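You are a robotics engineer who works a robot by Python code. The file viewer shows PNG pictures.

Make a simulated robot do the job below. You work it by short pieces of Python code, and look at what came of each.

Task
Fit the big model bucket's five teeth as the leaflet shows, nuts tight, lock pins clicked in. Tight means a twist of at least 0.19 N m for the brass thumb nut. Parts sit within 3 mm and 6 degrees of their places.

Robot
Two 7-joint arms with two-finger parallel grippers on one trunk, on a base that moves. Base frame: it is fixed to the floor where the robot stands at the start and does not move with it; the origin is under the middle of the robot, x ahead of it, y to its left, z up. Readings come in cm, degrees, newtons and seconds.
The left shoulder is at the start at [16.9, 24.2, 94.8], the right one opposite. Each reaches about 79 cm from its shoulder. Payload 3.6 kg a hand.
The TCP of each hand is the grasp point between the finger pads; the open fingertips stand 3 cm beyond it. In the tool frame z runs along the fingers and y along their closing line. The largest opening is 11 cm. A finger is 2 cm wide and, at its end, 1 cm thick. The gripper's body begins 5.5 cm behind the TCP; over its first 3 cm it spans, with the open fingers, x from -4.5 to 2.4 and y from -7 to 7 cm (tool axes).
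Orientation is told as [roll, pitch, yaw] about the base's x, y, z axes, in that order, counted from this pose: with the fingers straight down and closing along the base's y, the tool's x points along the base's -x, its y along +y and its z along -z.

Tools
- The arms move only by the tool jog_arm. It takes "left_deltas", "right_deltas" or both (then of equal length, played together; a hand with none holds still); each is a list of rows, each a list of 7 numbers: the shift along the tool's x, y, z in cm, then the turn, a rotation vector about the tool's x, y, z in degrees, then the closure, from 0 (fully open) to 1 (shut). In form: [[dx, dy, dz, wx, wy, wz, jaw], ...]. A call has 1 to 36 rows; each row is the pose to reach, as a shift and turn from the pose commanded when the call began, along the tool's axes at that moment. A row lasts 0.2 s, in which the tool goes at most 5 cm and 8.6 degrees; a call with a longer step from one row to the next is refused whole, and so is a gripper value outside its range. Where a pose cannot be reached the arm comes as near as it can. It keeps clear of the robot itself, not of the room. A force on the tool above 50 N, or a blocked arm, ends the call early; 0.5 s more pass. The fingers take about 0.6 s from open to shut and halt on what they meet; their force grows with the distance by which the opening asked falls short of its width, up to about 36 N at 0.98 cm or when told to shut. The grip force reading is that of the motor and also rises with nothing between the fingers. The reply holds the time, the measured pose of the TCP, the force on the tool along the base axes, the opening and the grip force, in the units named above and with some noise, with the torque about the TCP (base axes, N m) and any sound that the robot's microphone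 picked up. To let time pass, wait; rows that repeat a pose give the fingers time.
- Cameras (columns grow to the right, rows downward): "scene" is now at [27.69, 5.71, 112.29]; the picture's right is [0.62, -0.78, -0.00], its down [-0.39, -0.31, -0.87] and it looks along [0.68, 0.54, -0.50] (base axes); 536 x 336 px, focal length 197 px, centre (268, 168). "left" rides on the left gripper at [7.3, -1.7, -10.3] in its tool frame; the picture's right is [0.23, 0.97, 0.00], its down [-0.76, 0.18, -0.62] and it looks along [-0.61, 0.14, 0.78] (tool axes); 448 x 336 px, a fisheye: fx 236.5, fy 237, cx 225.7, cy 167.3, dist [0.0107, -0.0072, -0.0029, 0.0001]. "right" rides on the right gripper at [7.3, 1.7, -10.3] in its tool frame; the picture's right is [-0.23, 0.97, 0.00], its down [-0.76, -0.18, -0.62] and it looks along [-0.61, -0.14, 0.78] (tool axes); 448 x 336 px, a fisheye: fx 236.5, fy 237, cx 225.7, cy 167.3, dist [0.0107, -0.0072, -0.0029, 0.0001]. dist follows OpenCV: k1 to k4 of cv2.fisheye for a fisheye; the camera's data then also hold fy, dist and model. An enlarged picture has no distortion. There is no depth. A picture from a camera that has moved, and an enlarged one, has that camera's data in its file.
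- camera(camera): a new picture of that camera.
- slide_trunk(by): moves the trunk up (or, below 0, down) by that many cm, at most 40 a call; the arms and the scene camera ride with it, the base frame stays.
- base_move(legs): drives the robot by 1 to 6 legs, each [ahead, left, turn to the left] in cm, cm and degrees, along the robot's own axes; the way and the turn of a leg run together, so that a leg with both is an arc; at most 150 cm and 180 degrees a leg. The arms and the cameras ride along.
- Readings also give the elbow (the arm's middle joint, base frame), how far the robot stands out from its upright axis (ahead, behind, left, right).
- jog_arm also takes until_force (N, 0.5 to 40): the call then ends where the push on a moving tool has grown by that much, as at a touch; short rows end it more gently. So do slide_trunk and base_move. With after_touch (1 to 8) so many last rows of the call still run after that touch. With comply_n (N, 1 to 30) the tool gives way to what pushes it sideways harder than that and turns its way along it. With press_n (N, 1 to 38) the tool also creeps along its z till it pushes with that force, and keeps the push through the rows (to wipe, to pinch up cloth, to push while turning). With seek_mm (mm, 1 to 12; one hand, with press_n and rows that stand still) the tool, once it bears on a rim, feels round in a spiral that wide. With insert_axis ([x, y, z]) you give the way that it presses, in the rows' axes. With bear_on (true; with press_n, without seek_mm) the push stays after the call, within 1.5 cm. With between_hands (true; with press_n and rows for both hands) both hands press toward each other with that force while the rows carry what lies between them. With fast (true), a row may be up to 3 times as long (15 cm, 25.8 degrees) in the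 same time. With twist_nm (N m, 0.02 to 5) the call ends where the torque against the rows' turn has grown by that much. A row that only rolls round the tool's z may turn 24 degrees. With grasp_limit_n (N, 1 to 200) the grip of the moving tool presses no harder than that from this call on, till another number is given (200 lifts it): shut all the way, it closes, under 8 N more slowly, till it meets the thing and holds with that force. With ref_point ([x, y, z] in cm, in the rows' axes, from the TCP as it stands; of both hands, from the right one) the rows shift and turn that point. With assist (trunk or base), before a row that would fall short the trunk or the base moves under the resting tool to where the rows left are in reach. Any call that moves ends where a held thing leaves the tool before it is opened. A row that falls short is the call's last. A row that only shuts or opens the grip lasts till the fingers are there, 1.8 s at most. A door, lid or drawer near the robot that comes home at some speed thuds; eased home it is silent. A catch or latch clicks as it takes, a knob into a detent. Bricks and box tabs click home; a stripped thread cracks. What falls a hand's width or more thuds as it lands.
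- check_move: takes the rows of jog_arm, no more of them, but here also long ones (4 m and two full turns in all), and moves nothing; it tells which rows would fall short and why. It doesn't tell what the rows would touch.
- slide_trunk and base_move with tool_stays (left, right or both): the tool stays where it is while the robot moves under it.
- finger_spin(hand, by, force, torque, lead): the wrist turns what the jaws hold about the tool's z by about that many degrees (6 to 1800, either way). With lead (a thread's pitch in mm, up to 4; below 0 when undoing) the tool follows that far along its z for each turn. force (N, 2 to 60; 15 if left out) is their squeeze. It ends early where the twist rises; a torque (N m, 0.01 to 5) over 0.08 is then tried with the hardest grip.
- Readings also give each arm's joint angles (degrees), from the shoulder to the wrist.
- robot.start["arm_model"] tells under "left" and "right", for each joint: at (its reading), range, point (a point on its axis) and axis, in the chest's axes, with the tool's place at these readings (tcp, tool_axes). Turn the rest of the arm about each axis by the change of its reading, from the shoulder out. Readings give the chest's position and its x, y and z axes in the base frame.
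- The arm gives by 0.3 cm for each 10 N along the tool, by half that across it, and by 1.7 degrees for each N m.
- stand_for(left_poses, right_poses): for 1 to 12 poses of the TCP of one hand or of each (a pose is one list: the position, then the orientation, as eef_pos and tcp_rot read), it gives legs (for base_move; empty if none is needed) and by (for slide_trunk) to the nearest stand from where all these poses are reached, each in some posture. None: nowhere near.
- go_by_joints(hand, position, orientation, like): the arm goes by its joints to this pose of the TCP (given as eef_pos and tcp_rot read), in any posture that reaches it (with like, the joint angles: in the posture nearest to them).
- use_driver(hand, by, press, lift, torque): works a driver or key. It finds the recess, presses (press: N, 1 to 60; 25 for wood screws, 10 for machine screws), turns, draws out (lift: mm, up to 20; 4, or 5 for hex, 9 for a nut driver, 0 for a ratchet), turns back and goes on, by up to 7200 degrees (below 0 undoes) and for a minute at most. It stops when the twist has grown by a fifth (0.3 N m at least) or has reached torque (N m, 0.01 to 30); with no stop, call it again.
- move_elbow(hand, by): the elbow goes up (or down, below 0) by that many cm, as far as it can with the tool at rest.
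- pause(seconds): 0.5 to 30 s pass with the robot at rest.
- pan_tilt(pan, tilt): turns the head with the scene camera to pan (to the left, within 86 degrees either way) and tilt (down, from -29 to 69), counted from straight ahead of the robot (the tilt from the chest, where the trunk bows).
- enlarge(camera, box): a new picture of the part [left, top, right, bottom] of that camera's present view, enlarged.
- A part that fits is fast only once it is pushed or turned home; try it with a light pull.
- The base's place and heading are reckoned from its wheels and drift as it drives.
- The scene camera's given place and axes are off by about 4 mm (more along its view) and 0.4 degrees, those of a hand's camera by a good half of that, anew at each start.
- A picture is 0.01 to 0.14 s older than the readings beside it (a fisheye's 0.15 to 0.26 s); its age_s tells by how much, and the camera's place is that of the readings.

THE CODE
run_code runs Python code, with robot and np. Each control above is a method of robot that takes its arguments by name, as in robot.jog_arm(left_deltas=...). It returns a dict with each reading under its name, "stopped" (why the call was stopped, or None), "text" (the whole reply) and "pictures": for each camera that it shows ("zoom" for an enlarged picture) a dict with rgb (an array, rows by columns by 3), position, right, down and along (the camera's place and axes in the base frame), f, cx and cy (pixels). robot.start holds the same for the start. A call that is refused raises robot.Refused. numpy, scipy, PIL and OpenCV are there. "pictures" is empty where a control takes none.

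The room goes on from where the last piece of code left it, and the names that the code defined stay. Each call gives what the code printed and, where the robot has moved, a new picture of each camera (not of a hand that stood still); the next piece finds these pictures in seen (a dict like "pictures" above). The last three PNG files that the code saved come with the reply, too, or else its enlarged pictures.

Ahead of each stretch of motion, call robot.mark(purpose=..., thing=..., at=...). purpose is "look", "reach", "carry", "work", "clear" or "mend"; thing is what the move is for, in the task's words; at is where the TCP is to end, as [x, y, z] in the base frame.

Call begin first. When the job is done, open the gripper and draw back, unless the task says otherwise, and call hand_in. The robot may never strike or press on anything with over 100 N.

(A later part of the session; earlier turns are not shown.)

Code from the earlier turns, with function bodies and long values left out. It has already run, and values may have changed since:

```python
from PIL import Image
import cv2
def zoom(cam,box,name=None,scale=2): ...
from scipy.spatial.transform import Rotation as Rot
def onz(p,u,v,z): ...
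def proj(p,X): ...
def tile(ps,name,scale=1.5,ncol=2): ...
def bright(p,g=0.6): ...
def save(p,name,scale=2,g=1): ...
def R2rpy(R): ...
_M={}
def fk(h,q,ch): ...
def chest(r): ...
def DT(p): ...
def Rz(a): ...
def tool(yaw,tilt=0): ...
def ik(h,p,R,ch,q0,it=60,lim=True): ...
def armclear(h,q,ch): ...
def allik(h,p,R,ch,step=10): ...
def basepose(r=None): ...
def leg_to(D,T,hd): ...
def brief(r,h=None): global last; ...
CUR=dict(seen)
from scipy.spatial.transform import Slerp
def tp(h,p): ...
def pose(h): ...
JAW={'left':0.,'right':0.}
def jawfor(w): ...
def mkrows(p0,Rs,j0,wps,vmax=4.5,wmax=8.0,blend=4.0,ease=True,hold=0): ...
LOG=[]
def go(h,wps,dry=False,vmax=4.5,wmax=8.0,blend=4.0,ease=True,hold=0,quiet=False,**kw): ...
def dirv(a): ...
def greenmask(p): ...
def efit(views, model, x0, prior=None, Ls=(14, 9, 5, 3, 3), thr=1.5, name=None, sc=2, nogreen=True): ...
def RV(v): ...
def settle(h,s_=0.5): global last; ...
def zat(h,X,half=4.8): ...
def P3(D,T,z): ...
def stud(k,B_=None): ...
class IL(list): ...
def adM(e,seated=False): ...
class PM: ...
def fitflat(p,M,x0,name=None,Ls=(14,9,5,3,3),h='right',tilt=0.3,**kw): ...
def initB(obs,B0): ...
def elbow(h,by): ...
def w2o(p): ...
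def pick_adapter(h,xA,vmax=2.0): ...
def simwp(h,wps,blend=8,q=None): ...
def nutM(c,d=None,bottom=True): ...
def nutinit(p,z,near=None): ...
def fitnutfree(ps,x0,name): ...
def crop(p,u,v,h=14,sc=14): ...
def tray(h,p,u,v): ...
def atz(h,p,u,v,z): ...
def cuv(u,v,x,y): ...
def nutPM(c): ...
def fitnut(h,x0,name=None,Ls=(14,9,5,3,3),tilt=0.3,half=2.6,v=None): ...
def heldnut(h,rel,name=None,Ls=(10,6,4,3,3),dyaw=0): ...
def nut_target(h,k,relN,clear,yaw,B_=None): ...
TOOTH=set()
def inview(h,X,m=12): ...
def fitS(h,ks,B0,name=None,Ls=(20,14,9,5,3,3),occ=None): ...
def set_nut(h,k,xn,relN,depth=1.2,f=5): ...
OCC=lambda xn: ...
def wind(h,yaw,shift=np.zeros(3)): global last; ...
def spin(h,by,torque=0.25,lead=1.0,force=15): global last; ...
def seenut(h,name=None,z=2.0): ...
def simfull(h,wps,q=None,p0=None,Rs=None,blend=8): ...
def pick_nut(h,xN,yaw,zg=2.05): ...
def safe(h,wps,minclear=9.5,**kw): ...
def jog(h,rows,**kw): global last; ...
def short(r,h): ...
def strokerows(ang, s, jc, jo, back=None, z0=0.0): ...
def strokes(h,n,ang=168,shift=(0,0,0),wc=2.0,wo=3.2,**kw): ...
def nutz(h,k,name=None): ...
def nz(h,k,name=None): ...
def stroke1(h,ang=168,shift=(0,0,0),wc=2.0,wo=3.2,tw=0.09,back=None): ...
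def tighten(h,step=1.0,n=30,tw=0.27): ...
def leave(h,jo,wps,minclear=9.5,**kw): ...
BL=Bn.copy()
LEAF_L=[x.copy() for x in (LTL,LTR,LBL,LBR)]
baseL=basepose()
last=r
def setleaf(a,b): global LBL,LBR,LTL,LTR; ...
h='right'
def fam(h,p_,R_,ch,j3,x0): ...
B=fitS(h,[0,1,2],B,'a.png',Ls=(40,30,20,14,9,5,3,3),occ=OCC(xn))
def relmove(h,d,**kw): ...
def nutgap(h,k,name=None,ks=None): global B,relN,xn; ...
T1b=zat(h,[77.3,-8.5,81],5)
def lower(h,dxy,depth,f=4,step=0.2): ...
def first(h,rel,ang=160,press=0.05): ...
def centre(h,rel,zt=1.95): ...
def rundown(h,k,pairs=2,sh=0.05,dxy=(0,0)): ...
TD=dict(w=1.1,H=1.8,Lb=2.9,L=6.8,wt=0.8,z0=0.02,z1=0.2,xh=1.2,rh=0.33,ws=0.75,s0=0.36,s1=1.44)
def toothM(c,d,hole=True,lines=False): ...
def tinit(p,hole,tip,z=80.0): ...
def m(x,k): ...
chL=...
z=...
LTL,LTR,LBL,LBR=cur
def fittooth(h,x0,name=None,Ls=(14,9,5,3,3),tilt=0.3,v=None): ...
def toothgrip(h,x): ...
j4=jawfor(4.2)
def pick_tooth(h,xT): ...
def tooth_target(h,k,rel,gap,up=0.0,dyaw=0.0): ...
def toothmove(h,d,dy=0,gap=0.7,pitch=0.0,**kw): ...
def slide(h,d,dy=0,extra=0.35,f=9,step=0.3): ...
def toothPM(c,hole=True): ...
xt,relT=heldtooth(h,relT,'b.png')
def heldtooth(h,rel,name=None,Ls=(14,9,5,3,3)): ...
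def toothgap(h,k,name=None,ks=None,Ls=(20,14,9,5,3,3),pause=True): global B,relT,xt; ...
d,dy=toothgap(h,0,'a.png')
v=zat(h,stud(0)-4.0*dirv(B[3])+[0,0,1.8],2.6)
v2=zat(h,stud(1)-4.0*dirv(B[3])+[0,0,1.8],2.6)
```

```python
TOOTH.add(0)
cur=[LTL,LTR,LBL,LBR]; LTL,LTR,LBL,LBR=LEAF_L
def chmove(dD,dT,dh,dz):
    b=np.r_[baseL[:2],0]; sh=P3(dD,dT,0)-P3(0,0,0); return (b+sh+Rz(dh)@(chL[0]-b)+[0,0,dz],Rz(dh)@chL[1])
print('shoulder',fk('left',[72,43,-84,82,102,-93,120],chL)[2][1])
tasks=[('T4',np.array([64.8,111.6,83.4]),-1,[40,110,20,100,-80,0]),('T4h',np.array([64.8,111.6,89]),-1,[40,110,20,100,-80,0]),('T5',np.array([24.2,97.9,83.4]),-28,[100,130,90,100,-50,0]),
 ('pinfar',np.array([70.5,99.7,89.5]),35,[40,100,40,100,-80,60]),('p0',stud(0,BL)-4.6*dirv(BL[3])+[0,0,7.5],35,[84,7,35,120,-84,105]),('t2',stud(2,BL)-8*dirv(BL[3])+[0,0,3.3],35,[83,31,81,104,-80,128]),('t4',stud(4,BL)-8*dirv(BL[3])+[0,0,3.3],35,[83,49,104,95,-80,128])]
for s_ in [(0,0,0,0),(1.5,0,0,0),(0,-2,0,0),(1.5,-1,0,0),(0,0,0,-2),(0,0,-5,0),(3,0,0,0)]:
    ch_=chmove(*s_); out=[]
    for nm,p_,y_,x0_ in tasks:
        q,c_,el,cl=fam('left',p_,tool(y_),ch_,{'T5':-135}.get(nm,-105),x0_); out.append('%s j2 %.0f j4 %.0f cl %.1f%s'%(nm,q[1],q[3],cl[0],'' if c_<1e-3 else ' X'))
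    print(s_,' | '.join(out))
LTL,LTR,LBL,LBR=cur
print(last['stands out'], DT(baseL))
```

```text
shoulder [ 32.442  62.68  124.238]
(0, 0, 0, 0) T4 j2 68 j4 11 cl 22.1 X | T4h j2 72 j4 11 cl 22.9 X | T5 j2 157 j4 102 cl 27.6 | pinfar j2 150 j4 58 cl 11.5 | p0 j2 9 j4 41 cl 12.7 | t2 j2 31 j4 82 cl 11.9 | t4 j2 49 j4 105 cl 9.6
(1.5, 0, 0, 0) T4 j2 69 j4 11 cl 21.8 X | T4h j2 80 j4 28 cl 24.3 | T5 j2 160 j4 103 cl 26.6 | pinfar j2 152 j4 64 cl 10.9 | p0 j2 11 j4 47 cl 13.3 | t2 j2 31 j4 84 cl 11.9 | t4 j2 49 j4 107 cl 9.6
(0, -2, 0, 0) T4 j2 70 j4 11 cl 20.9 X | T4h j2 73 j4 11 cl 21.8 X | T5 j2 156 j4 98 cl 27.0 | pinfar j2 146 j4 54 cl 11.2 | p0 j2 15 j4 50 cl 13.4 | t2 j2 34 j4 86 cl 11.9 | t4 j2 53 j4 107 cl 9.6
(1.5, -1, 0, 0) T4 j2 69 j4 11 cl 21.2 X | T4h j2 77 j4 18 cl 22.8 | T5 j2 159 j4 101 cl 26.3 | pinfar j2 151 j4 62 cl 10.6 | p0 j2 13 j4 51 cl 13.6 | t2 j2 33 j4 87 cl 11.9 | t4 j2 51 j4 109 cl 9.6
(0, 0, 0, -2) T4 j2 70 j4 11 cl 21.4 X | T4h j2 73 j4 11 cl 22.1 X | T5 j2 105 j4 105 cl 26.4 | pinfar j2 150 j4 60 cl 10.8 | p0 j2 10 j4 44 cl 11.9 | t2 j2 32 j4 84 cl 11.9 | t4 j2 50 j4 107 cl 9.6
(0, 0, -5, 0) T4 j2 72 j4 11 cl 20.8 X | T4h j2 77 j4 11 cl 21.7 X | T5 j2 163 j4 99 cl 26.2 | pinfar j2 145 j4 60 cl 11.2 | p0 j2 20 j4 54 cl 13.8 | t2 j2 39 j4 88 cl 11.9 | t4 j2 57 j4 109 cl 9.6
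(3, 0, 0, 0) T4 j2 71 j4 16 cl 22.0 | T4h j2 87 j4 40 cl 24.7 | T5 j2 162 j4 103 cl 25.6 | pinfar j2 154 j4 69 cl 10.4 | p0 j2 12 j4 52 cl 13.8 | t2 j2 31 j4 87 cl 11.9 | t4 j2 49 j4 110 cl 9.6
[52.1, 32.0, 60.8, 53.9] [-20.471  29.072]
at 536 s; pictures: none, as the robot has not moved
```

```python
cur=[LTL,LTR,LBL,LBR]; LTL,LTR,LBL,LBR=LEAF_L
rg=_M['left'][5]
def bestq(p_,y_,ch_,seeds):
    out=[]
    for s_ in seeds:
        q,ok=ik('left',p_,tool(y_),ch_,s_,it=80)
        if ok: out.append((min((q-rg[:,0]).min(),(rg[:,1]-q).min()),armclear('left',q,ch_)[0],q))
    return out
tasks=[('T4h',np.array([64.8,111.6,87.5]),-1),('T4',np.array([64.8,111.6,83.4]),-1),('T5',np.array([24.2,97.9,83.4]),-28),('pinfar',np.array([70.5,99.7,89.5]),35),('p0',stud(0,BL)-4.6*dirv(BL[3])+[0,0,7.5],35),('t2',stud(2,BL)-8*dirv(BL[3])+[0,0,3.3],35),('t4',stud(4,BL)-8*dirv(BL[3])+[0,0,3.3],35)]
seeds={'T4':[[50,90,-80,50,100,-70,40],[70,100,-100,40,110,-60,30]],'T5':[[100,130,-135,100,100,-40,-20],[60,100,-130,100,150,-20,-60],[110,140,-120,100,100,-60,-20]],'pi':[[50,90,-70,60,100,-80,80],[70,100,-90,60,100,-70,80]],'p0':[[84,15,-110,50,120,-84,105]],'t2':[[83,35,-108,81,104,-80,128]],'t4':[[83,49,-105,104,95,-80,128]]}
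for dT,dh in [(0,0),(6,0),(4,-10),(6,-10),(7,-15),(9,-15),(10,-20),(12,-25)]:
    ch_=chmove(0,dT,dh,0); out=[]
    for nm,p_,y_ in tasks:
        o=bestq(p_,y_,ch_,seeds[nm[:2]])
        if not o: out.append(nm+' X'); continue
        mg,cl,q=max(o,key=lambda t:t[0]); out.append('%s m%.0f j4 %.0f cl %.0f'%(nm,mg,q[3],cl)+(' '+str(q.round()) if nm=='T5' else ''))
    print((dT,dh),np.round(DT(fk('left',np.zeros(7),ch_)[2][1]),1),' | '.join(out))
LTL,LTR,LBL,LBR=cur
```

```text
(0, 0) [-0.2 43.5] T4h X | T4 X | T5 m0 j4 102 cl 28 [  84.  147. -142.  102.   98.  -36.  -52.] | pinfar m41 j4 58 cl 26 | p0 m32 j4 41 cl 13 | t2 m41 j4 82 cl 12 | t4 m38 j4 105 cl 10
(6, 0) [-0.2 49.5] T4h m28 j4 39 cl 29 | T4 m23 j4 25 cl 27 | T5 m3 j4 115 cl 30 [  45.  113. -144.  115.  117.   16.  -66.] | pinfar m47 j4 65 cl 29 | p0 X | t2 m42 j4 66 cl 12 | t4 m38 j4 94 cl 10
(4, -10) [ 2.  43.7] T4h X | T4 X | T5 X | pinfar m35 j4 67 cl 25 | p0 m39 j4 48 cl 14 | t2 m40 j4 85 cl 12 | t4 m33 j4 108 cl 10
(6, -10) [ 2.  45.7] T4h X | T4 m0 j4 27 cl 25 | T5 X | pinfar m38 j4 69 cl 27 | p0 m35 j4 37 cl 13 | t2 m41 j4 80 cl 12 | t4 m33 j4 105 cl 10
(7, -15) [ 2.8 44.8] T4h X | T4 m0 j4 29 cl 24 | T5 X | pinfar m35 j4 71 cl 26 | p0 m39 j4 46 cl 14 | t2 m39 j4 84 cl 12 | t4 m31 j4 108 cl 10
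(9, -15) [ 2.8 46.8] T4h m6 j4 48 cl 27 | T4 m0 j4 38 cl 26 | T5 X | pinfar m38 j4 73 cl 27 | p0 m33 j4 35 cl 13 | t2 m41 j4 80 cl 12 | t4 m31 j4 104 cl 10
(10, -20) [ 3.5 45.7] T4h m5 j4 48 cl 26 | T4 m0 j4 38 cl 25 | T5 X | pinfar m35 j4 74 cl 26 | p0 m39 j4 44 cl 14 | t2 m39 j4 83 cl 12 | t4 m30 j4 107 cl 10
(12, -25) [ 4.  45.6] T4h m8 j4 50 cl 26 | T4 m0 j4 41 cl 25 | T5 X | pinfar m31 j4 76 cl 26 | p0 m38 j4 46 cl 14 | t2 m38 j4 85 cl 12 | t4 m29 j4 108 cl 10
at 536 s; pictures: none, as the robot has not moved
```

```python
cur=[LTL,LTR,LBL,LBR]; LTL,LTR,LBL,LBR=LEAF_L
def marg(q): return min((q-rg[:,0]).min(),(rg[:,1]-q).min())
def bestall(p_,y_,ch_,mincl=0):
    o=[q for q in allik('left',p_,tool(y_),ch_,step=10) if q[5]<-12 and q[2]<-20]
    o=[(marg(q),armclear('left',q,ch_)[0],q) for q in o]; o=[t for t in o if t[1]>=mincl]
    return max(o,key=lambda t:t[0]) if o else None
tasks=[('T4',np.array([64.8,111.6,83.4]),-1),('T5',np.array([24.2,97.9,83.4]),-28),('t2',stud(2,BL)-4.6*dirv(BL[3])+[0,0,3.3],35),('t3',stud(3,BL)-4.6*dirv(BL[3])+[0,0,3.3],35),('t4',stud(4,BL)-8*dirv(BL[3])+[0,0,3.3],35)]
for dT,dh in [(6,0),(8,0),(10,0),(10,8),(12,8),(14,15),(16,20)]:
    ch_=chmove(0,dT,dh,0); out=[]
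    for nm,p_,y_ in tasks:
        o=bestall(p_,y_,ch_,9.5)
        if not o: out.append(nm+' X'); continue
        mg,cl,q=o; out.append('%s m%.0f j4 %.0f cl %.0f'%(nm,mg,q[3],cl)+(' '+str(q.round()) if nm=='T5' else ''))
    print((dT,dh),np.round(DT(fk('left',np.zeros(7),ch_)[2][1]),1),' | '.join(out))
LTL,LTR,LBL,LBR=cur
```

```text
(6, 0) [-0.2 49.5] T4 m23 j4 25 cl 27 | T5 m24 j4 115 cl 30 [  13.  103. -123.  115.  -61.  -31.  145.] | t2 m43 j4 59 cl 11 | t3 m47 j4 76 cl 14 | t4 m38 j4 94 cl 10
(8, 0) [-0.2 51.5] T4 m32 j4 34 cl 29 | T5 m26 j4 118 cl 31 [   4.  102. -114.  118.  -53.  -33.  139.] | t2 m38 j4 52 cl 10 | t3 m49 j4 71 cl 13 | t4 m38 j4 90 cl 10
(10, 0) [-0.2 53.5] T4 m39 j4 41 cl 31 | T5 m22 j4 122 cl 33 [  -4.  102. -104.  122.  -45.  -35.  134.] | t2 m32 j4 43 cl 11 | t3 m46 j4 65 cl 12 | t4 m40 j4 86 cl 10
(10, 8) [-2.4 56.2] T4 m30 j4 32 cl 33 | T5 m19 j4 125 cl 35 [-21. 107. -78. 125. -32. -28. 117.] | t2 X | t3 m31 j4 50 cl 10 | t4 m42 j4 75 cl 10
(12, 8) [-2.4 58.2] T4 m35 j4 37 cl 34 | T5 m16 j4 128 cl 37 [-27. 107. -71. 128. -24. -32. 113.] | t2 X | t3 m23 j4 40 cl 10 | t4 m38 j4 70 cl 10
(14, 15) [-4.6 62.2] T4 m25 j4 27 cl 36 | T5 m12 j4 132 cl 41 [-53. 117. -39. 132. -13. -35. 112.] | t2 X | t3 X | t4 X
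(16, 20) [-6.4 65.5] T4 X | T5 m10 j4 134 cl 44 [  65.  102. -126.  134.   50.  -51.   36.] | t2 X | t3 X | t4 X
at 536 s; pictures: none, as the robot has not moved
```

```python
pt,Rt=pose(h); pk=P3(12,-31,100)
robot.mark(purpose='clear',thing='yellow tooth',at=list(pk.round(1)))
r=leave(h,jawfor(3.6),[(pt+[0,0,5.5],Rt,j4),(P3(33,-17,96),Rt,j4),(pk,tool(35),j4)],blend=3.0,minclear=11)
CUR['scene']=robot.camera(camera='scene')['pictures']['scene']; zb=zoom('scene',[215,165,310,225]); save(zb,'b.png',scale=2,g=0.7)
```

```text
plan 13 rows, clear [13.7 16.1] q end [  82.  123. -107.  114.  105.  -74.   21.] every row is in reach
t 538.9 stopped None
  right [74.61, 0.16, 100.01] [0.0, -0.2, 35.0] F [-0.6, -0.5, 0.1] M [0.01, -0.01, 0.03] open 4.19 0.0 
   q [82.1, 122.3, -107.6, 114.1, 104.7, -73.5, 20.6] elbow [52.27, -12.12, 132.41] clear [26.2 22.8]
  >> right joints allow a turn about the tool's z of: [160.0, -200.0]
   exact [ 74.557   0.01  100.039] [ 0.029 -0.156 34.956] err [ 0.006 -0.028  0.039] [ 0.113 -0.111 -0.044]
at 539 s; pictures: scene, right, b.png
```

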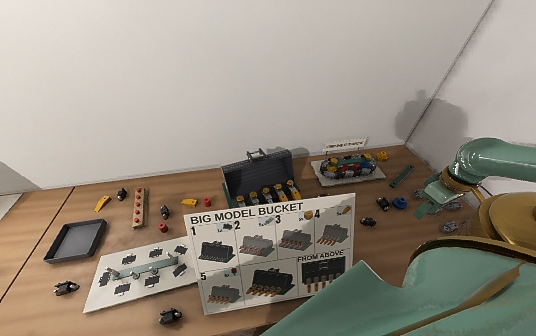

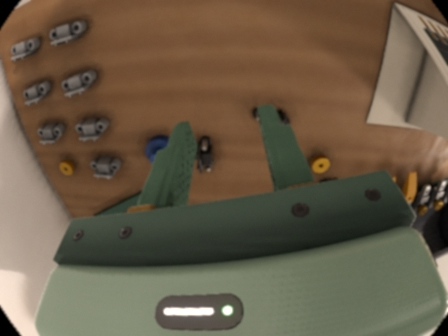

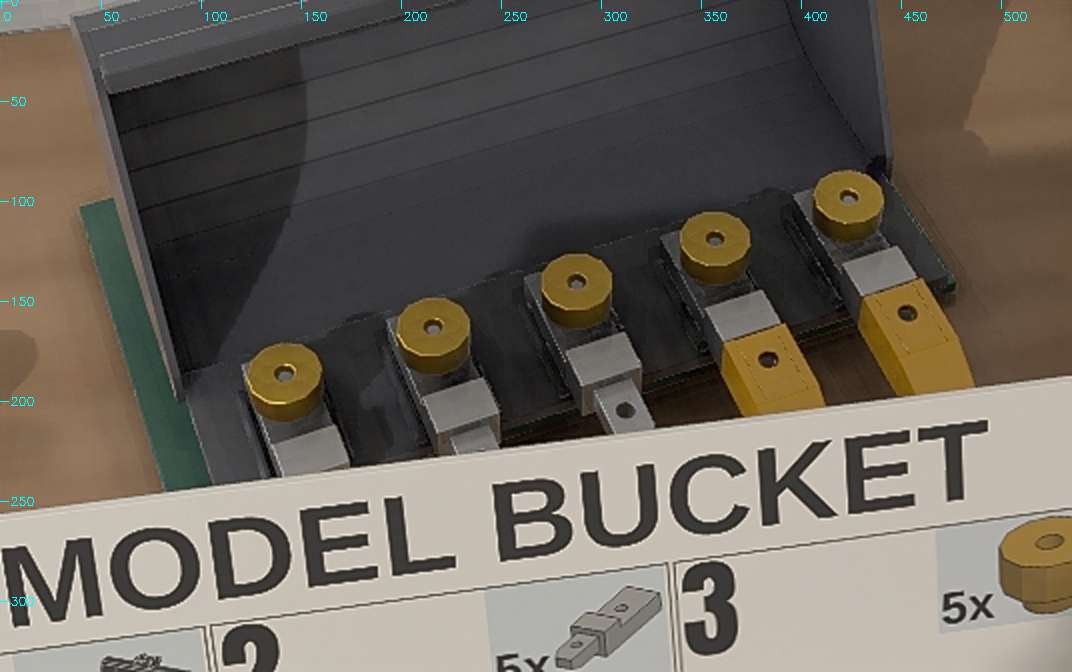

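```python
BR2=B.copy(); LEAF_R=[x.copy() for x in (LTL,LTR,LBL,LBR)]
leg=leg_to(-20.3,37,-40); print(leg)
robot.mark(purpose='reach',thing='yellow tooth',at=[67.5,83.5,94.5])
r=robot.base_move(legs=[leg]); brief(r); assert r['stopped'] is None
r=robot.slide_trunk(by=-6.3); brief(r); print(r['robot x, y, heading'],DT(basepose()),r['chest position'])
r=robot.pan_tilt(pan=38,tilt=45); last=r
```

```text
[-3.09, 17.98, -58.3]
t 542.0 stopped None
  left [66.41, 85.15, 100.75] [0.1, 0.0, -77.8] F [-0.5, 0.2, -0.4] M [0.02, 0.0, 0.03] open 4.22 0.0 
   q [43.3, 78.8, -51.9, 100.0, 108.5, -95.9, -15.4] elbow [41.31, 98.37, 125.12] clear [29.6 26.6]
  right [17.34, -11.89, 99.88] [0.0, -0.1, -22.0] F [-1.3, -0.1, 0.2] M [-0.01, 0.01, -0.02] open 4.19 0.0 
   q [82.0, 122.2, -107.5, 114.1, 104.8, -73.7, 20.8] elbow [-5.27, 0.23, 132.02] clear [55.4 52. ]
t 543.3 stopped None
  left [66.42, 85.09, 94.44] [0.0, 0.0, -77.6] F [0.0, 1.0, 0.1] M [-0.01, -0.04, -0.02] open 4.22 0.0 
   q [37.1, 80.7, -44.0, 102.9, 108.2, -95.5, -15.0] elbow [41.3, 98.61, 119.4] clear [27.5 26.7]
  right [17.41, -12.0, 93.65] [0.0, 0.0, -22.0] F [-0.2, -1.3, -0.5] M [0.0, 0.0, 0.0] open 4.19 0.1 
   q [31.7, 121.4, -83.5, 115.0, 112.8, -37.5, 6.0] elbow [4.18, -2.29, 136.98] clear [52.  50.1]
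[17.13, 48.25, -14.6] [-20.139  36.74 ] [20.74, 47.42, 124.45]
at 545 s; pictures: scene, right, left
```

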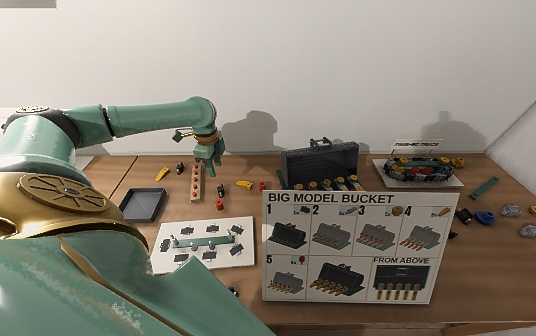

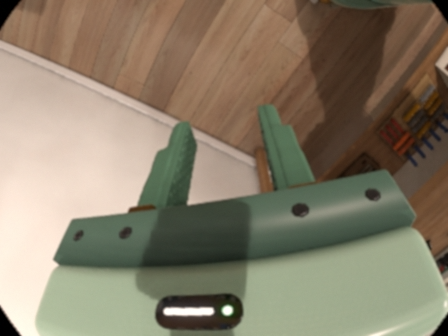

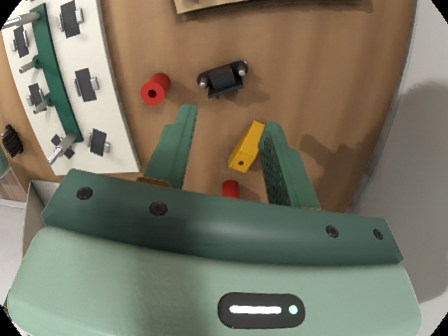

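```python
h='left'; CUR['scene']=robot.camera(camera='scene')['pictures']['scene']; pose('left')
za=zoom('scene',[255,130,470,265]); save(za,'a.png',scale=2)
zb=zoom('scene',[280,150,375,210]); save(zb,'b.png',scale=2,g=0.8)
zc=zoom('scene',[145,150,270,228]); save(zc,'c.png',scale=2,g=0.8)
```

```text
at 545 s; pictures: a.png, b.png, c.png
```

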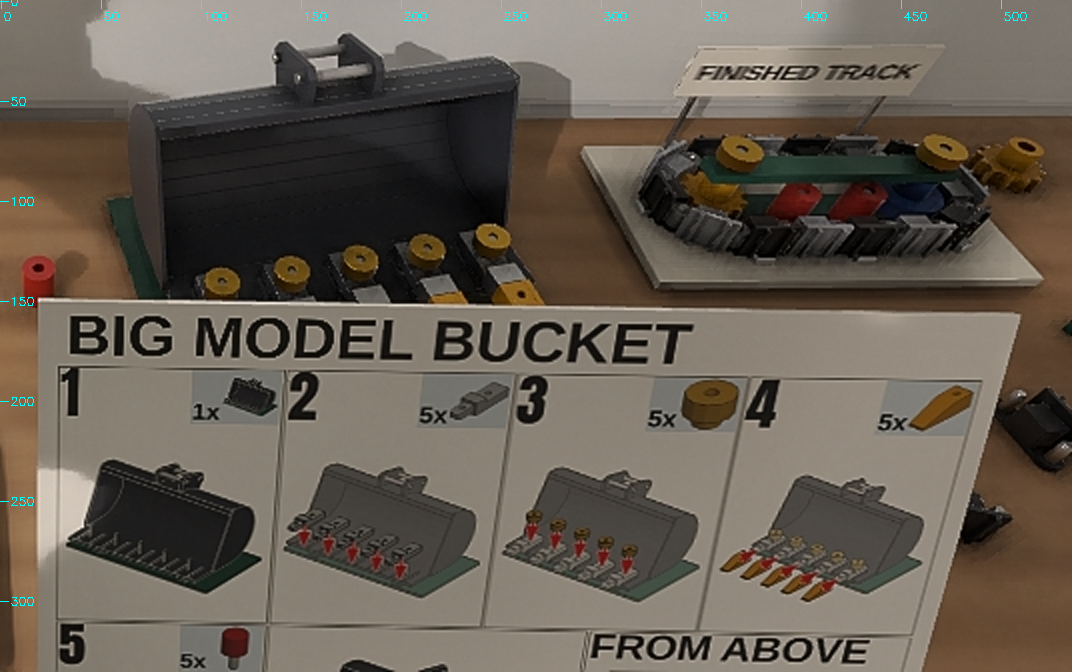

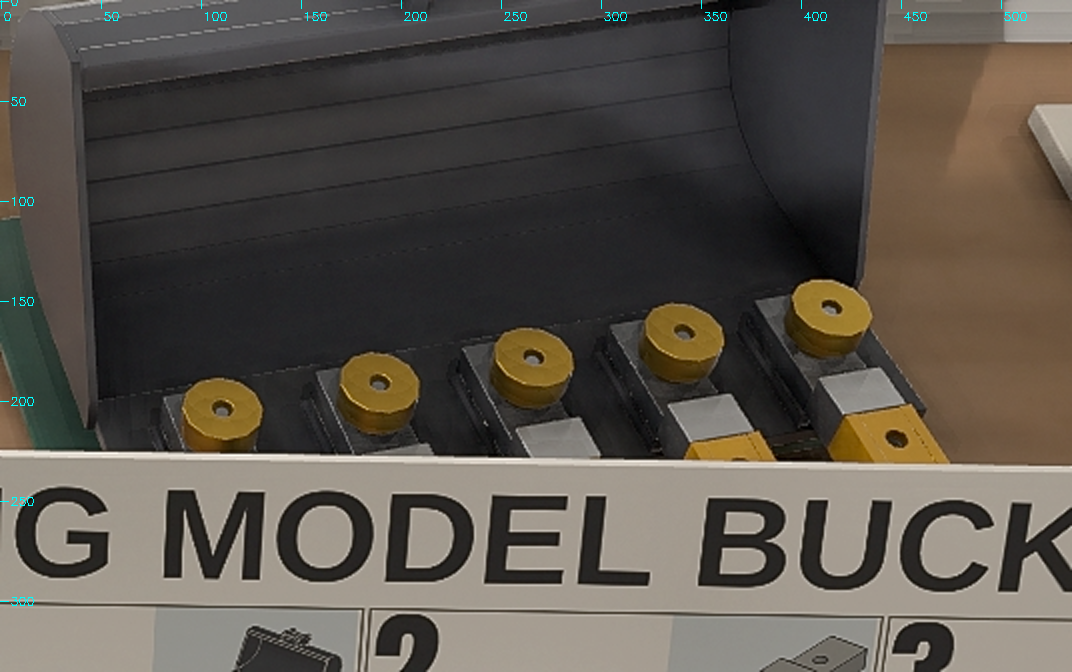

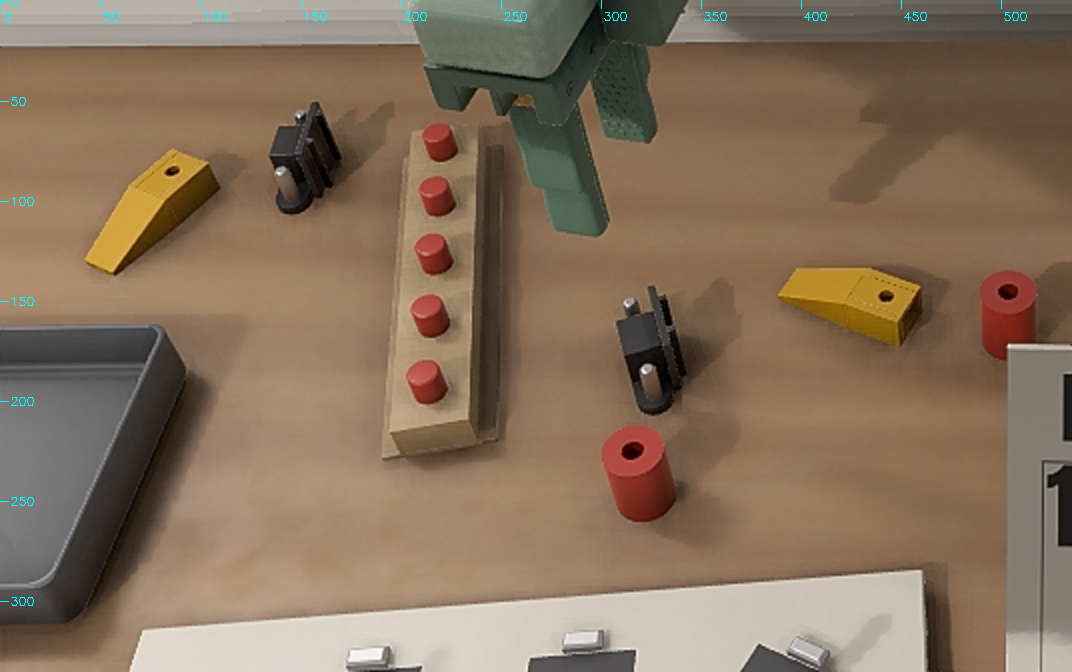

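```python
setleaf(onz(za,19.5,148.5,106.8),onz(za,510,156.5,106.8))
tips=[onz(zb,*uv,83.6+3.0) for uv in ((415.5,153),(342,165.5),(266.5,178),(190,190.5),(111.5,204))]
c=np.mean(tips,0); d=tips[4]-tips[0]; B=np.r_[c[:2],83.55,np.degrees(np.arctan2(d[1],d[0]))-90]; print(B,np.linalg.norm(d)/4)
xT4=tinit(zc,(86,85),(50,133)); xT3s=tinit(zc,(443,148),(394,141)); print(xT4,xT3s)
xT3=tinit(CUR[h],(243,162),(259,123)); xT3=fittooth(h,xT3,'a.png',Ls=(20,14,9,5,3,3))
pins=[onz(zc,*uv,84.5) for uv in ((213,187),(215,154),(216.5,124),(218,95),(219.5,68))]; print(np.array(pins))
print('link near T4',onz(zc,150,85,81))
```

```text
leaflet [ 54.293  61.928 106.8  ] [ 70.231  23.477 106.8  ] width 41.62685586263146 turned 0.8991163346004574
[81.445 49.453 83.55  35.676] 5.193730971321939
  hole-tip 5.216514735278437
  hole-tip 5.33758750730418
[ 66.914 112.189  80.    178.129] [72.486 75.771 80.    88.728]
  hole-tip 4.851995073993731
  fit [72.481 75.439 79.872 89.927 -0.31  -0.151  0.    -0.     0.003] n 160 med 0.18 sd [0.018 0.034 0.047 0.104]
[[59.239 91.075 84.5  ]
 [62.16  93.184 84.5  ]
 [64.992 95.263 84.5  ]
 [67.919 97.406 84.5  ]
 [70.831 99.526 84.5  ]]
link near T4 [ 68.719 107.348  81.   ]
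at 545 s; pictures: a.png
```

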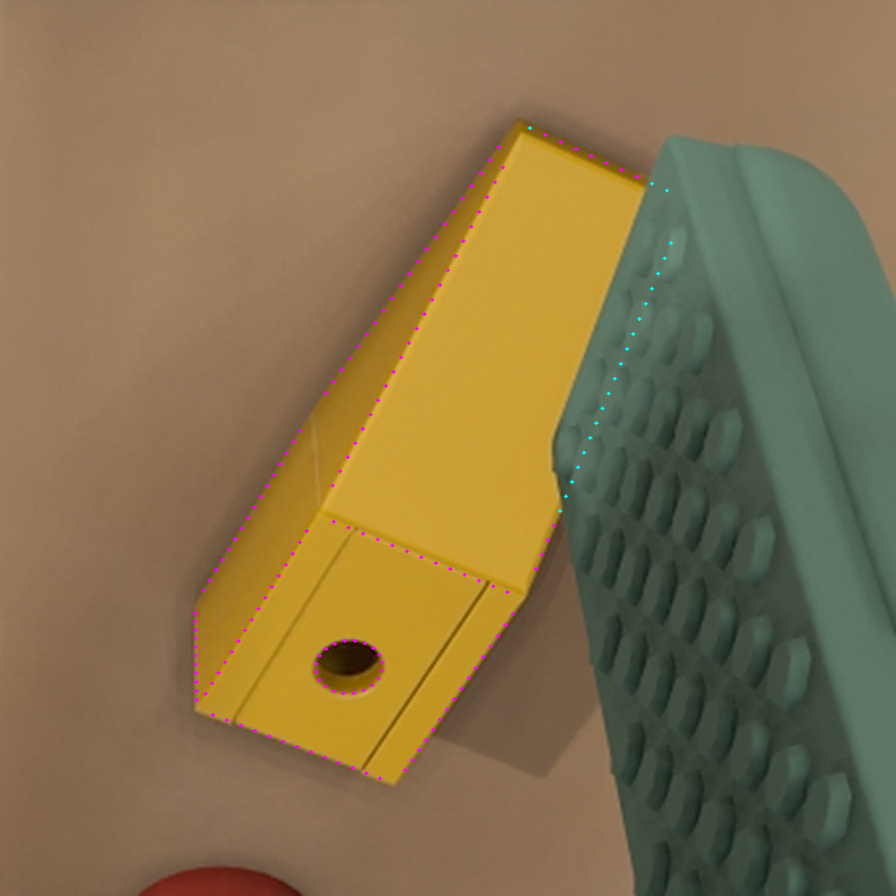

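```python
B[:2]-=[0.3,0.4]
TG=np.array([-1.3,0,3.33]); j4=jawfor(4.0)
xT=xT4.copy(); xT[:3]+=[-0.15,-0.3,0]; gp,Rg=toothgrip(h,xT); hv=gp+[0,0,3.8]
robot.mark(purpose='reach',thing='yellow tooth',at=list(gp.round(1)))
print(robot.check_move(left_deltas=mkrows(*pose(h),JAW[h],[(hv+[0,-3,3.5],Rg,j4),(hv,Rg,j4),(gp,Rg,j4)])[0])['text'])
r=safe(h,[(hv+[0,-3,3.5],Rg,j4),(hv,Rg,j4)],blend=3.0)
settle(h); xT=fittooth(h,xT,'a.png',Ls=(40,30,20,12,8,5,3,3))
```

```text
every row is in reach
  plan 12 rows, clear [28.1 27.3] q end [ 36.  73. -45.  39. 115. -83.  -5.] every row is in reach
t 548.0 stopped None
  left [65.82, 111.74, 87.09] [-0.1, 0.0, -2.0] F [0.1, -0.1, -0.1] M [0.05, 0.01, 0.0] open 4.02 0.0 
   q [36.0, 73.1, -43.9, 38.5, 115.1, -84.0, -4.9] elbow [43.2, 96.9, 115.68] clear [30.8 51.2]
  >> left joints allow a turn about the tool's z of: [170.0, -180.0]
   exact [ 65.798 111.711  87.195] [-0.199 -0.081 -1.98 ] err [ 0.089 -0.042  0.065] [-0.201 -0.075 -0.109]
  fit [ 66.62  111.728  79.836 178.288   0.142  -0.378  -0.     -0.      0.005] n 143 med 0.25 sd [0.007 0.007 0.025 0.084]
at 548 s; pictures: scene, left, a.png
```

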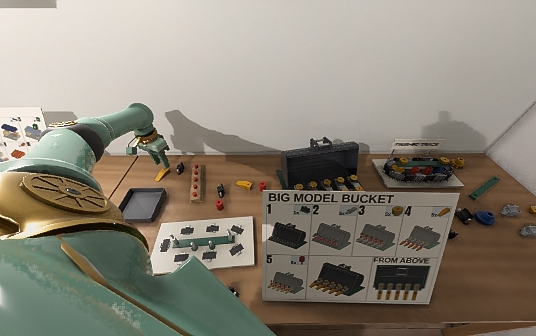

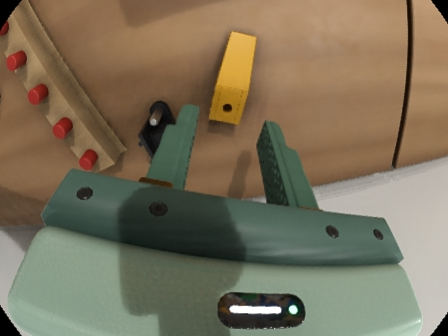

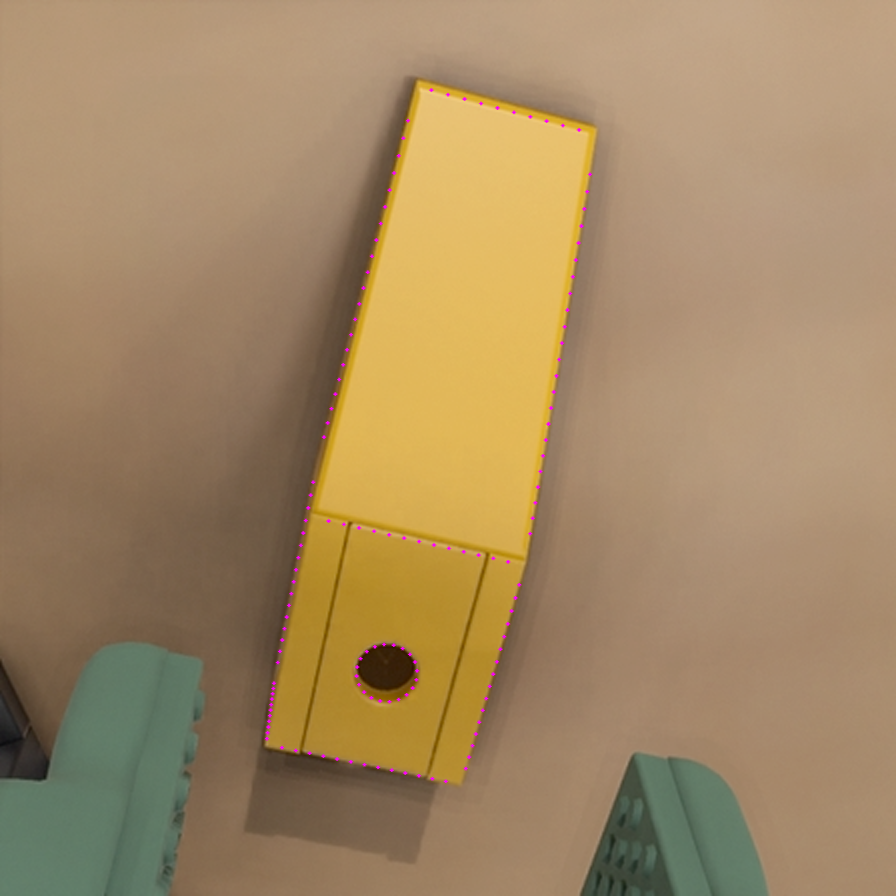

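```python
lk=[onz(CUR[h],*uv,z_) for uv,z_ in (((166,104),80.4),((172,120),80.4),((160,106),80.4))]; print(np.array(lk))
rackB=zat(h,[65.5,95.8,83.5],6.5); rackC=zat(h,[69.3,98.3,83.5],4)
xT[2]=79.98; xT[:2]+=0.04*dirv(xT[3])[:2]
gp,Rg=toothgrip(h,xT); print([ (Rg.T@(l_-gp)).round(1) for l_ in lk])
assert min(abs((Rg.T@(l_-gp))[1]) for l_ in lk)>3.6
xt,relT=pick_tooth(h,xT)
```

```text
[[ 66.469 107.018  80.4  ]
 [ 67.828 107.615  80.4  ]
 [ 66.716 106.538  80.4  ]]
[array([-1.1, -4.5,  2.9]), array([-2.4, -3.9,  2.9]), array([-1.3, -5. ,  2.9])]
t 549.7 stopped None
  left [65.77, 111.54, 83.36] [-0.1, -0.1, -1.7] F [0.3, -0.3, -0.4] M [-0.04, -0.01, 0.01] open 4.02 0.0 
   q [38.0, 66.3, -43.8, 28.5, 111.5, -80.7, -11.0] elbow [44.6, 94.79, 112.98] clear [29.6 51.1]
  >> left joints allow a turn about the tool's z of: [160.0, -180.0]
   exact [ 65.58  111.592  83.3  ] [-0.133 -0.034 -1.596] err [ 0.055  0.002 -0.01 ] [-0.134 -0.03   0.117]
  fit [ 66.655 111.813  79.862 178.143   0.01   -0.482   0.     -0.      0.006] n 140 med 0.20 sd [0.008 0.006 0.019 0.089]
  before grip [-1.316  0.088  3.438] dyaw -0.26151042785940604
t 550.4 stopped None
  left [65.49, 111.59, 83.25] [-0.2, -0.1, -1.7] F [-0.3, 0.2, 1.0] M [0.01, 0.01, 0.02] open 2.17 36.0 
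   q [38.4, 66.0, -43.8, 27.6, 111.3, -80.8, -11.4] elbow [44.64, 94.77, 112.94] clear [29.5 51.2]
  >> left joints allow a turn about the tool's z of: [160.0, -180.0]
   exact [ 65.615 111.465  83.249] [-0.218 -0.12  -1.603]
  fit [ 66.634 111.636  79.865 178.341   0.155  -0.694  -0.     -0.      0.006] n 98 med 0.26 sd [0.008 0.016 0.022 0.17 ]
  tooth in hand [-1.007  0.212  3.386] dyaw -0.06 tip up -0.69 roll -0.17
at 550 s; pictures: scene, left, b.png, c.png
```

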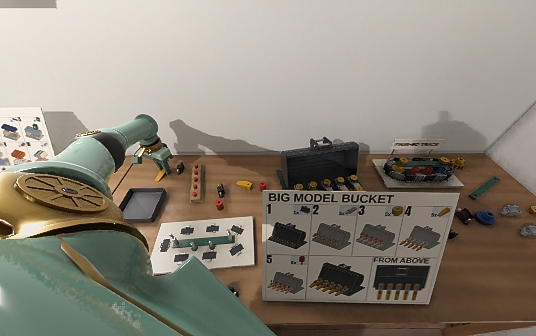

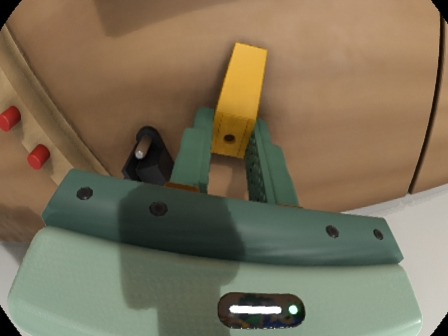

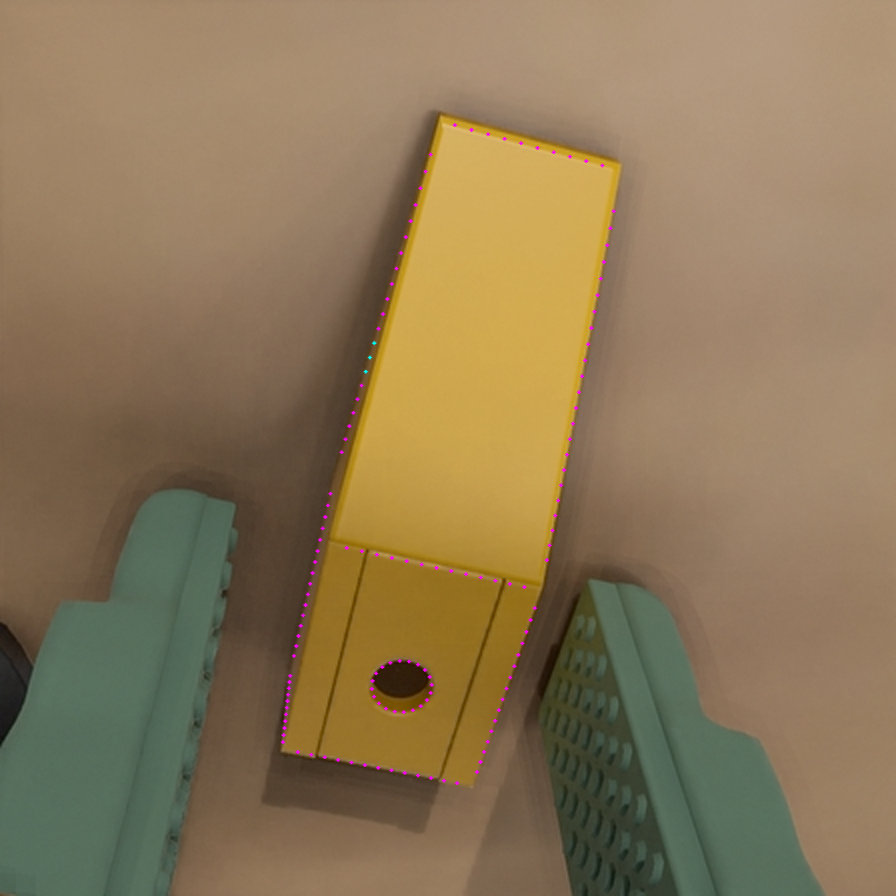

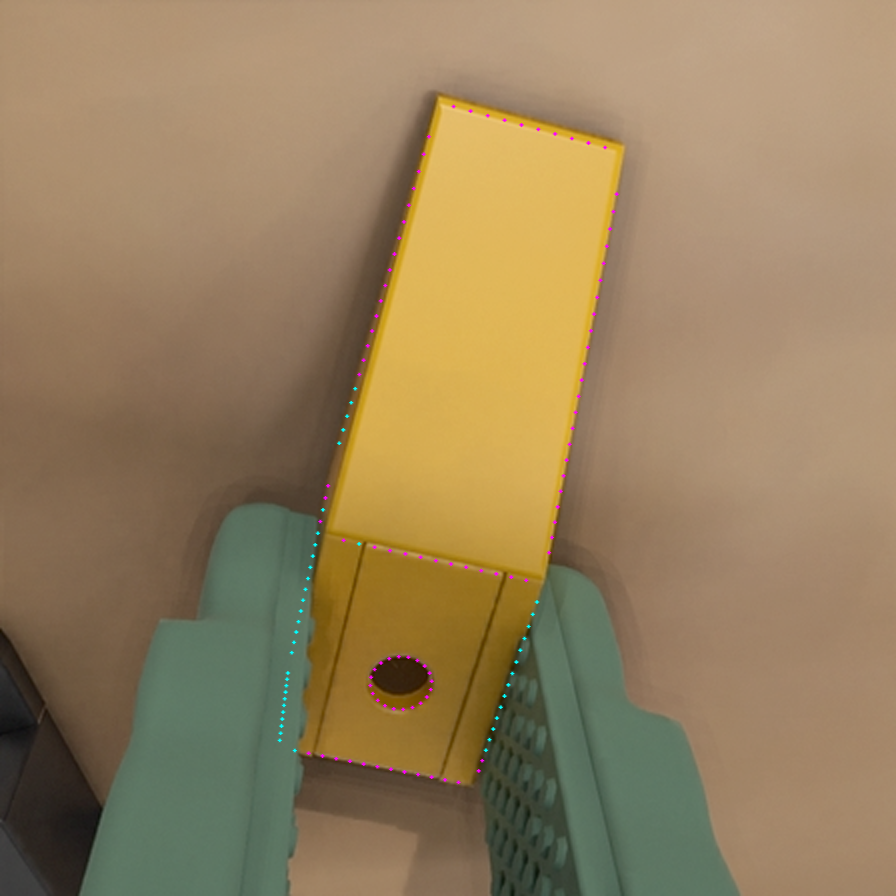

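```python
def chroma(p):
    greenmask(p); q=dict(p); a=cv2.GaussianBlur(p['rgb'].astype(np.float32),(0,0),0.8); m_=(a[...,0]+a[...,1])/2+5
    c=np.clip((m_-5-a[...,2])/m_,0.0,1); return q,c
v=zat(h,xt[:3]+3.0*dirv(xt[3])+[0,0,0.9],4.3); q,c=chroma(v)
q2,c2=chroma(T1b)
tile([np.repeat((c*255).astype(np.uint8)[...,None],3,2),np.repeat((c2*255).astype(np.uint8)[...,None],3,2)],'a.png'); print(c[200,230],c[200,100],c[200,350],c2[150,220],c2[150,50])
```

```text
0.6630925 0.37323865 0.32780772 0.74424434 0.43918347
at 550 s; pictures: a.png
```

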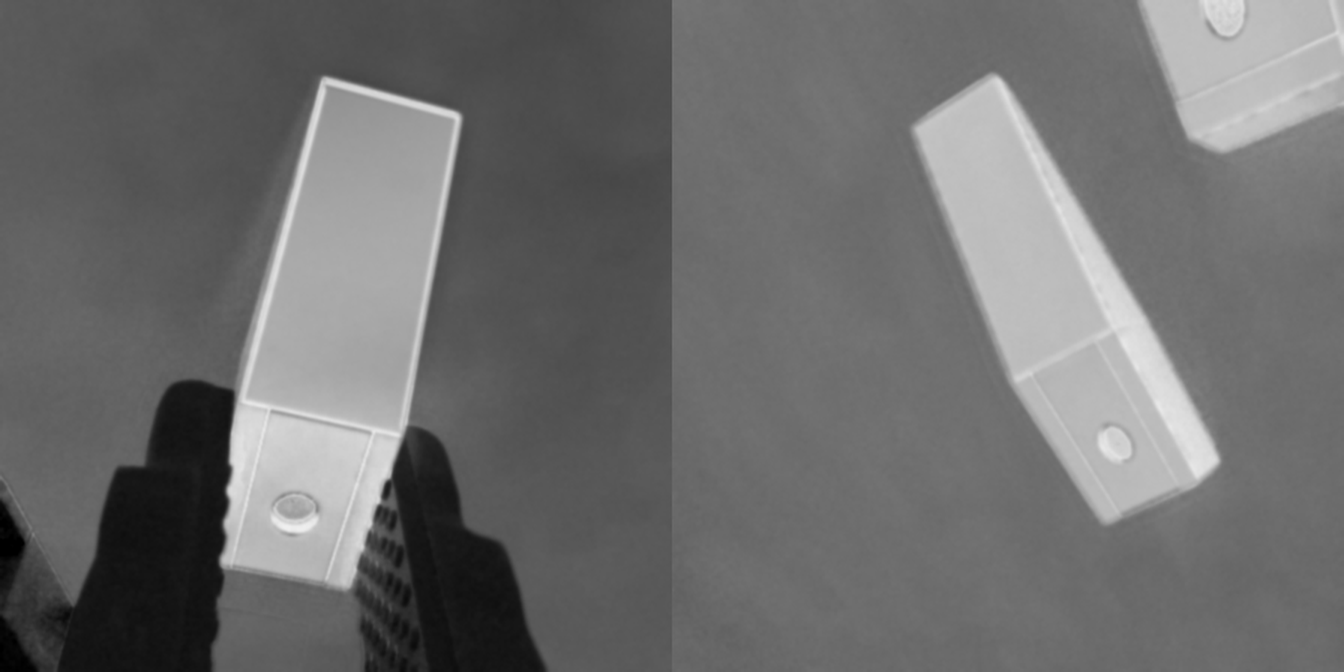

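```python
def fittooth(h,x0,name=None,Ls=(14,9,5,3,3),tilt=0.3,v=None):
    v=zat(h,x0[:3]+3.0*dirv(x0[3])+[0,0,0.9],4.3) if v is None else v
    q,c=chroma(v); q['_b']=np.repeat((c*150)[...,None],3,2).astype(float)
    cc=Rz(-x0[3])@(v['position']-x0[:3]); X,T,_=toothM(cc,dict(TD,w=TD['w']+0.008,wt=TD['wt']+0.012,L=TD['L']+0.005)); w_=X[:,0]>TD['Lb']+0.05; b_=X[:,0]<TD['Lb']-0.05
    Ms=[(X[w_],T[w_],[]),(X[b_],T[b_],[])]; ims=IL()
    x,info=efit([(q,q),(v,v)],lambda x,k:(*Ms[k],RV([x[4],x[5],0])@Rz(x[3]),x[:3]),list(x0)[:4]+[0,0],prior=lambda x:x[4:6]/tilt,name=ims,Ls=Ls)
    if name: tile(ims,name,0.75)
    print('  fit',x,'n',info['n'],'med %.2f'%info['med'],'sd',info['sd'][:4]); return x
xt,relT=heldtooth(h,relT,'a.png')
pt,Rt=pose(h); t1=tooth_target(h,3,relT,1.4,0.3)
wps=[(pt+[0,-1,6],Rt),(P3(41,44,93),tool(25)),(t1[0]+[0,0,4.0],t1[1]),t1]
go(h,wps,dry=True,blend=3.5); print(DT(t1[0]))
```

```text
fit [ 66.538 111.633  79.98  178.64    0.199  -0.106] n 88 med 0.28 sd [0.007 0.014 0.021 0.163]
  tooth in hand [-0.911  0.205  3.27 ] dyaw 0.24 tip up -0.10 roll -0.20
  plan: rows 17 min clear [ 7.4 10.6] min margin 36 q end [  59.   20.  -63.   74.   90. -111.  131.]
   every row is in reach
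[29.267 14.164]
at 550 s; pictures: scene, a.png
```

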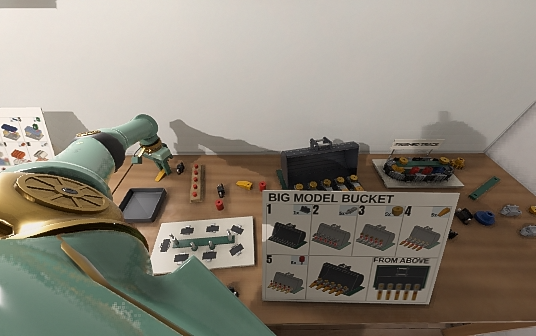

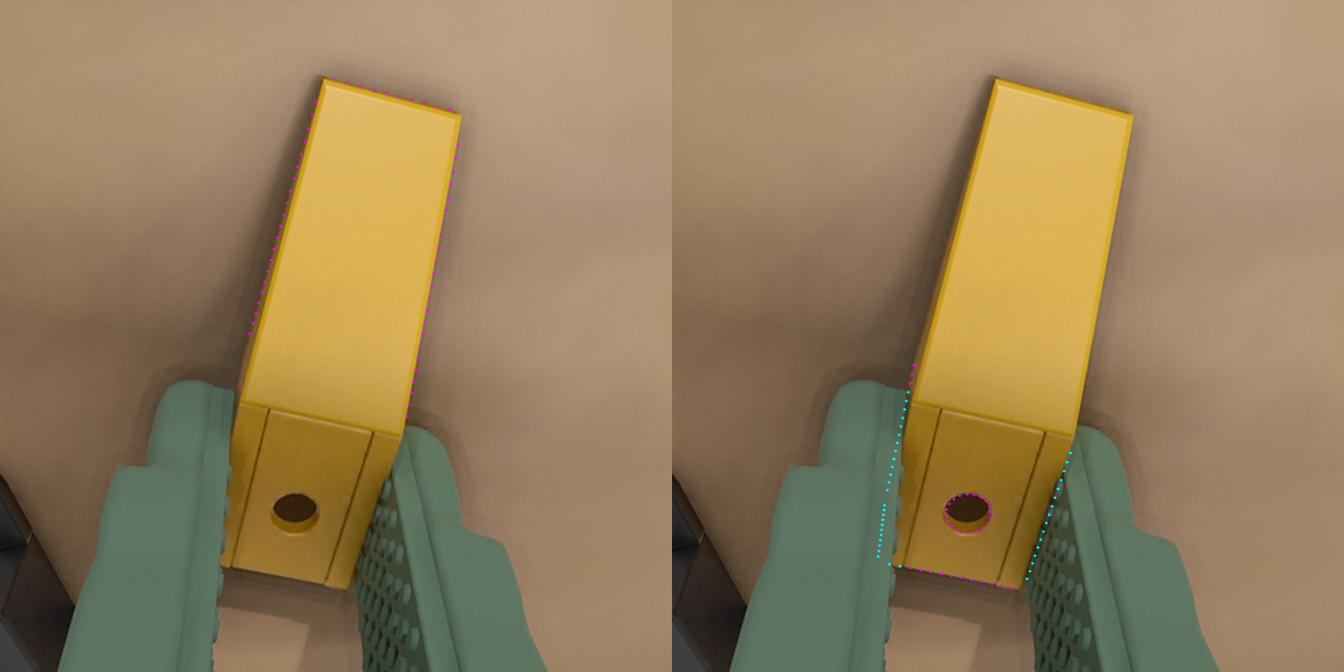

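```python
robot.mark(purpose='carry',thing='yellow tooth',at=list(tooth_target(h,3,relT,-2.56)[0].round(1)))
r=safe(h,[(pt+[0,-1,6],Rt),(P3(40,46,92.5),tool(28))],blend=4)
def elbowscan(h,goal,js=(-125,-115,-105,-95,-85)):
    q=np.array(last[h+'_joint angles']); ch=chest(last); p_,R_=pose(h); sl=Slerp([0,1],Rot.from_matrix(np.array([R_,goal[1]])))
    for j3 in js:
        qq,c_,el,cl=fam(h,p_,R_,ch,j3,np.r_[q[:2],q[3:]]); q2=qq.copy()
        for s_ in np.linspace(0,1,8)[1:]: q2,ok=ik(h,p_+(goal[0]-p_)*s_,sl(s_).as_matrix(),ch,q2)
        print(qq.round(),'rise %.1f'%(el[2]-last[h+'_elbow'][2]),cl,'->',q2.round(),np.round(armclear(h,q2,ch),1))
elbowscan(h,t1)
```

```text
plan 9 rows, clear [24.5 24. ] q end [  40.   72.  -46.  100.  105. -100.   95.] every row is in reach
t 552.7 stopped None
  left [67.94, 81.84, 92.18] [0.2, -0.2, 27.8] F [0.5, -0.5, -0.5] M [0.02, -0.05, 0.01] open 2.17 36.0 
   q [41.4, 72.9, -48.1, 100.3, 104.1, -98.5, 95.1] elbow [43.67, 96.57, 116.13] clear [24.4 24. ]
  >> left joints allow a turn about the tool's z of: [270.0, -70.0]
   exact [67.941 81.846 92.196] [ 0.304 -0.13  27.783] err [-0.015  0.141 -0.304] [ 0.329  0.027 -0.217]
[ 105.   74. -125.  100.  108.  -75.   89.] rise 8.0 [24.5 24.1] -> [  92.   19. -120.   74.  115.  -70.  123.] [10.6 10.6]
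[  97.   75. -115.  100.  108.  -78.   90.] rise 6.9 [24.5 24.1] -> [  88.   21. -113.   74.  111.  -75.  125.] [10.6 10.6]
[  88.   76. -105.  100.  107.  -81.   91.] rise 5.9 [24.5 24.1] -> [  84.   22. -105.   74.  107.  -81.  127.] [10.6 10.6]
[ 80.  76. -95. 100. 106. -84.  91.] rise 5.0 [24.5 24.1] -> [ 79.  23. -97.  74. 104. -86. 129.] [10.6 10.6]
[ 72.  76. -85. 100. 106. -87.  92.] rise 4.1 [24.5 24.1] -> [ 75.  23. -90.  74. 101. -92. 130.] [10.6 10.6]
at 553 s; pictures: scene, left
```

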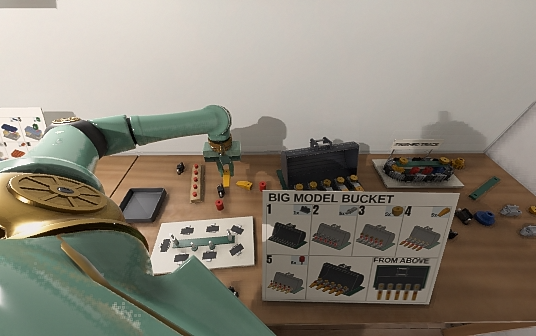

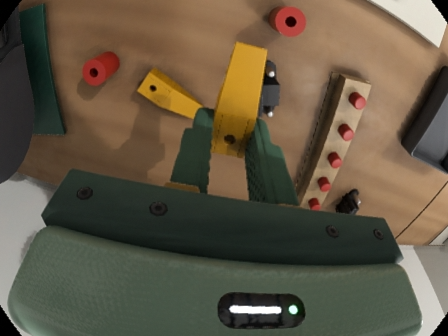

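```python
sc=CUR['scene']; print(type(z), sc['position'])
# hand pose when that side view was taken
ph=np.array([66.42,85.09,94.44]); Rh=tool(-77.6)
print([(e_[0],e_[3]) for e_ in LOG[-3:]])
def drawgrid(p,ph,Rh,name,crop=None,scale=2,y=-1.7):
    im=bright(p,0.8)['rgb']; ox=oy=0
    if crop: ox,oy=crop[:2]; im=im[crop[1]:crop[3],crop[0]:crop[2]]
    im=cv2.resize(im,None,fx=scale,fy=scale,interpolation=cv2.INTER_CUBIC)
    for x_ in range(0,15,2):
        for z_ in range(-20,1,2):
            u,v=proj(p,ph+Rh@np.array([x_,y,z_])); cv2.circle(im,(int((u-ox+.5)*scale),int((v-oy+.5)*scale)),3 if (x_%10==0 and z_%10==0) else 1,(255,0,255),-1)
    Image.fromarray(im).save(name)
zn=zoom('scene',[190,95,260,190]); drawgrid(zn,*pose(h),'b.png',y=-1.7)
if isinstance(z,dict): drawgrid(z,np.array([77.89,53.06,88.63]),tool(49),'a.png')
Image.fromarray(sc['rgb']).save('c.png')
```

```text
<class 'float'> [ 30.34  50.15 139.95]
[('left', 549.7), ('left', 550.4), ('left', 552.7)]
at 553 s; pictures: b.png, c.png
```

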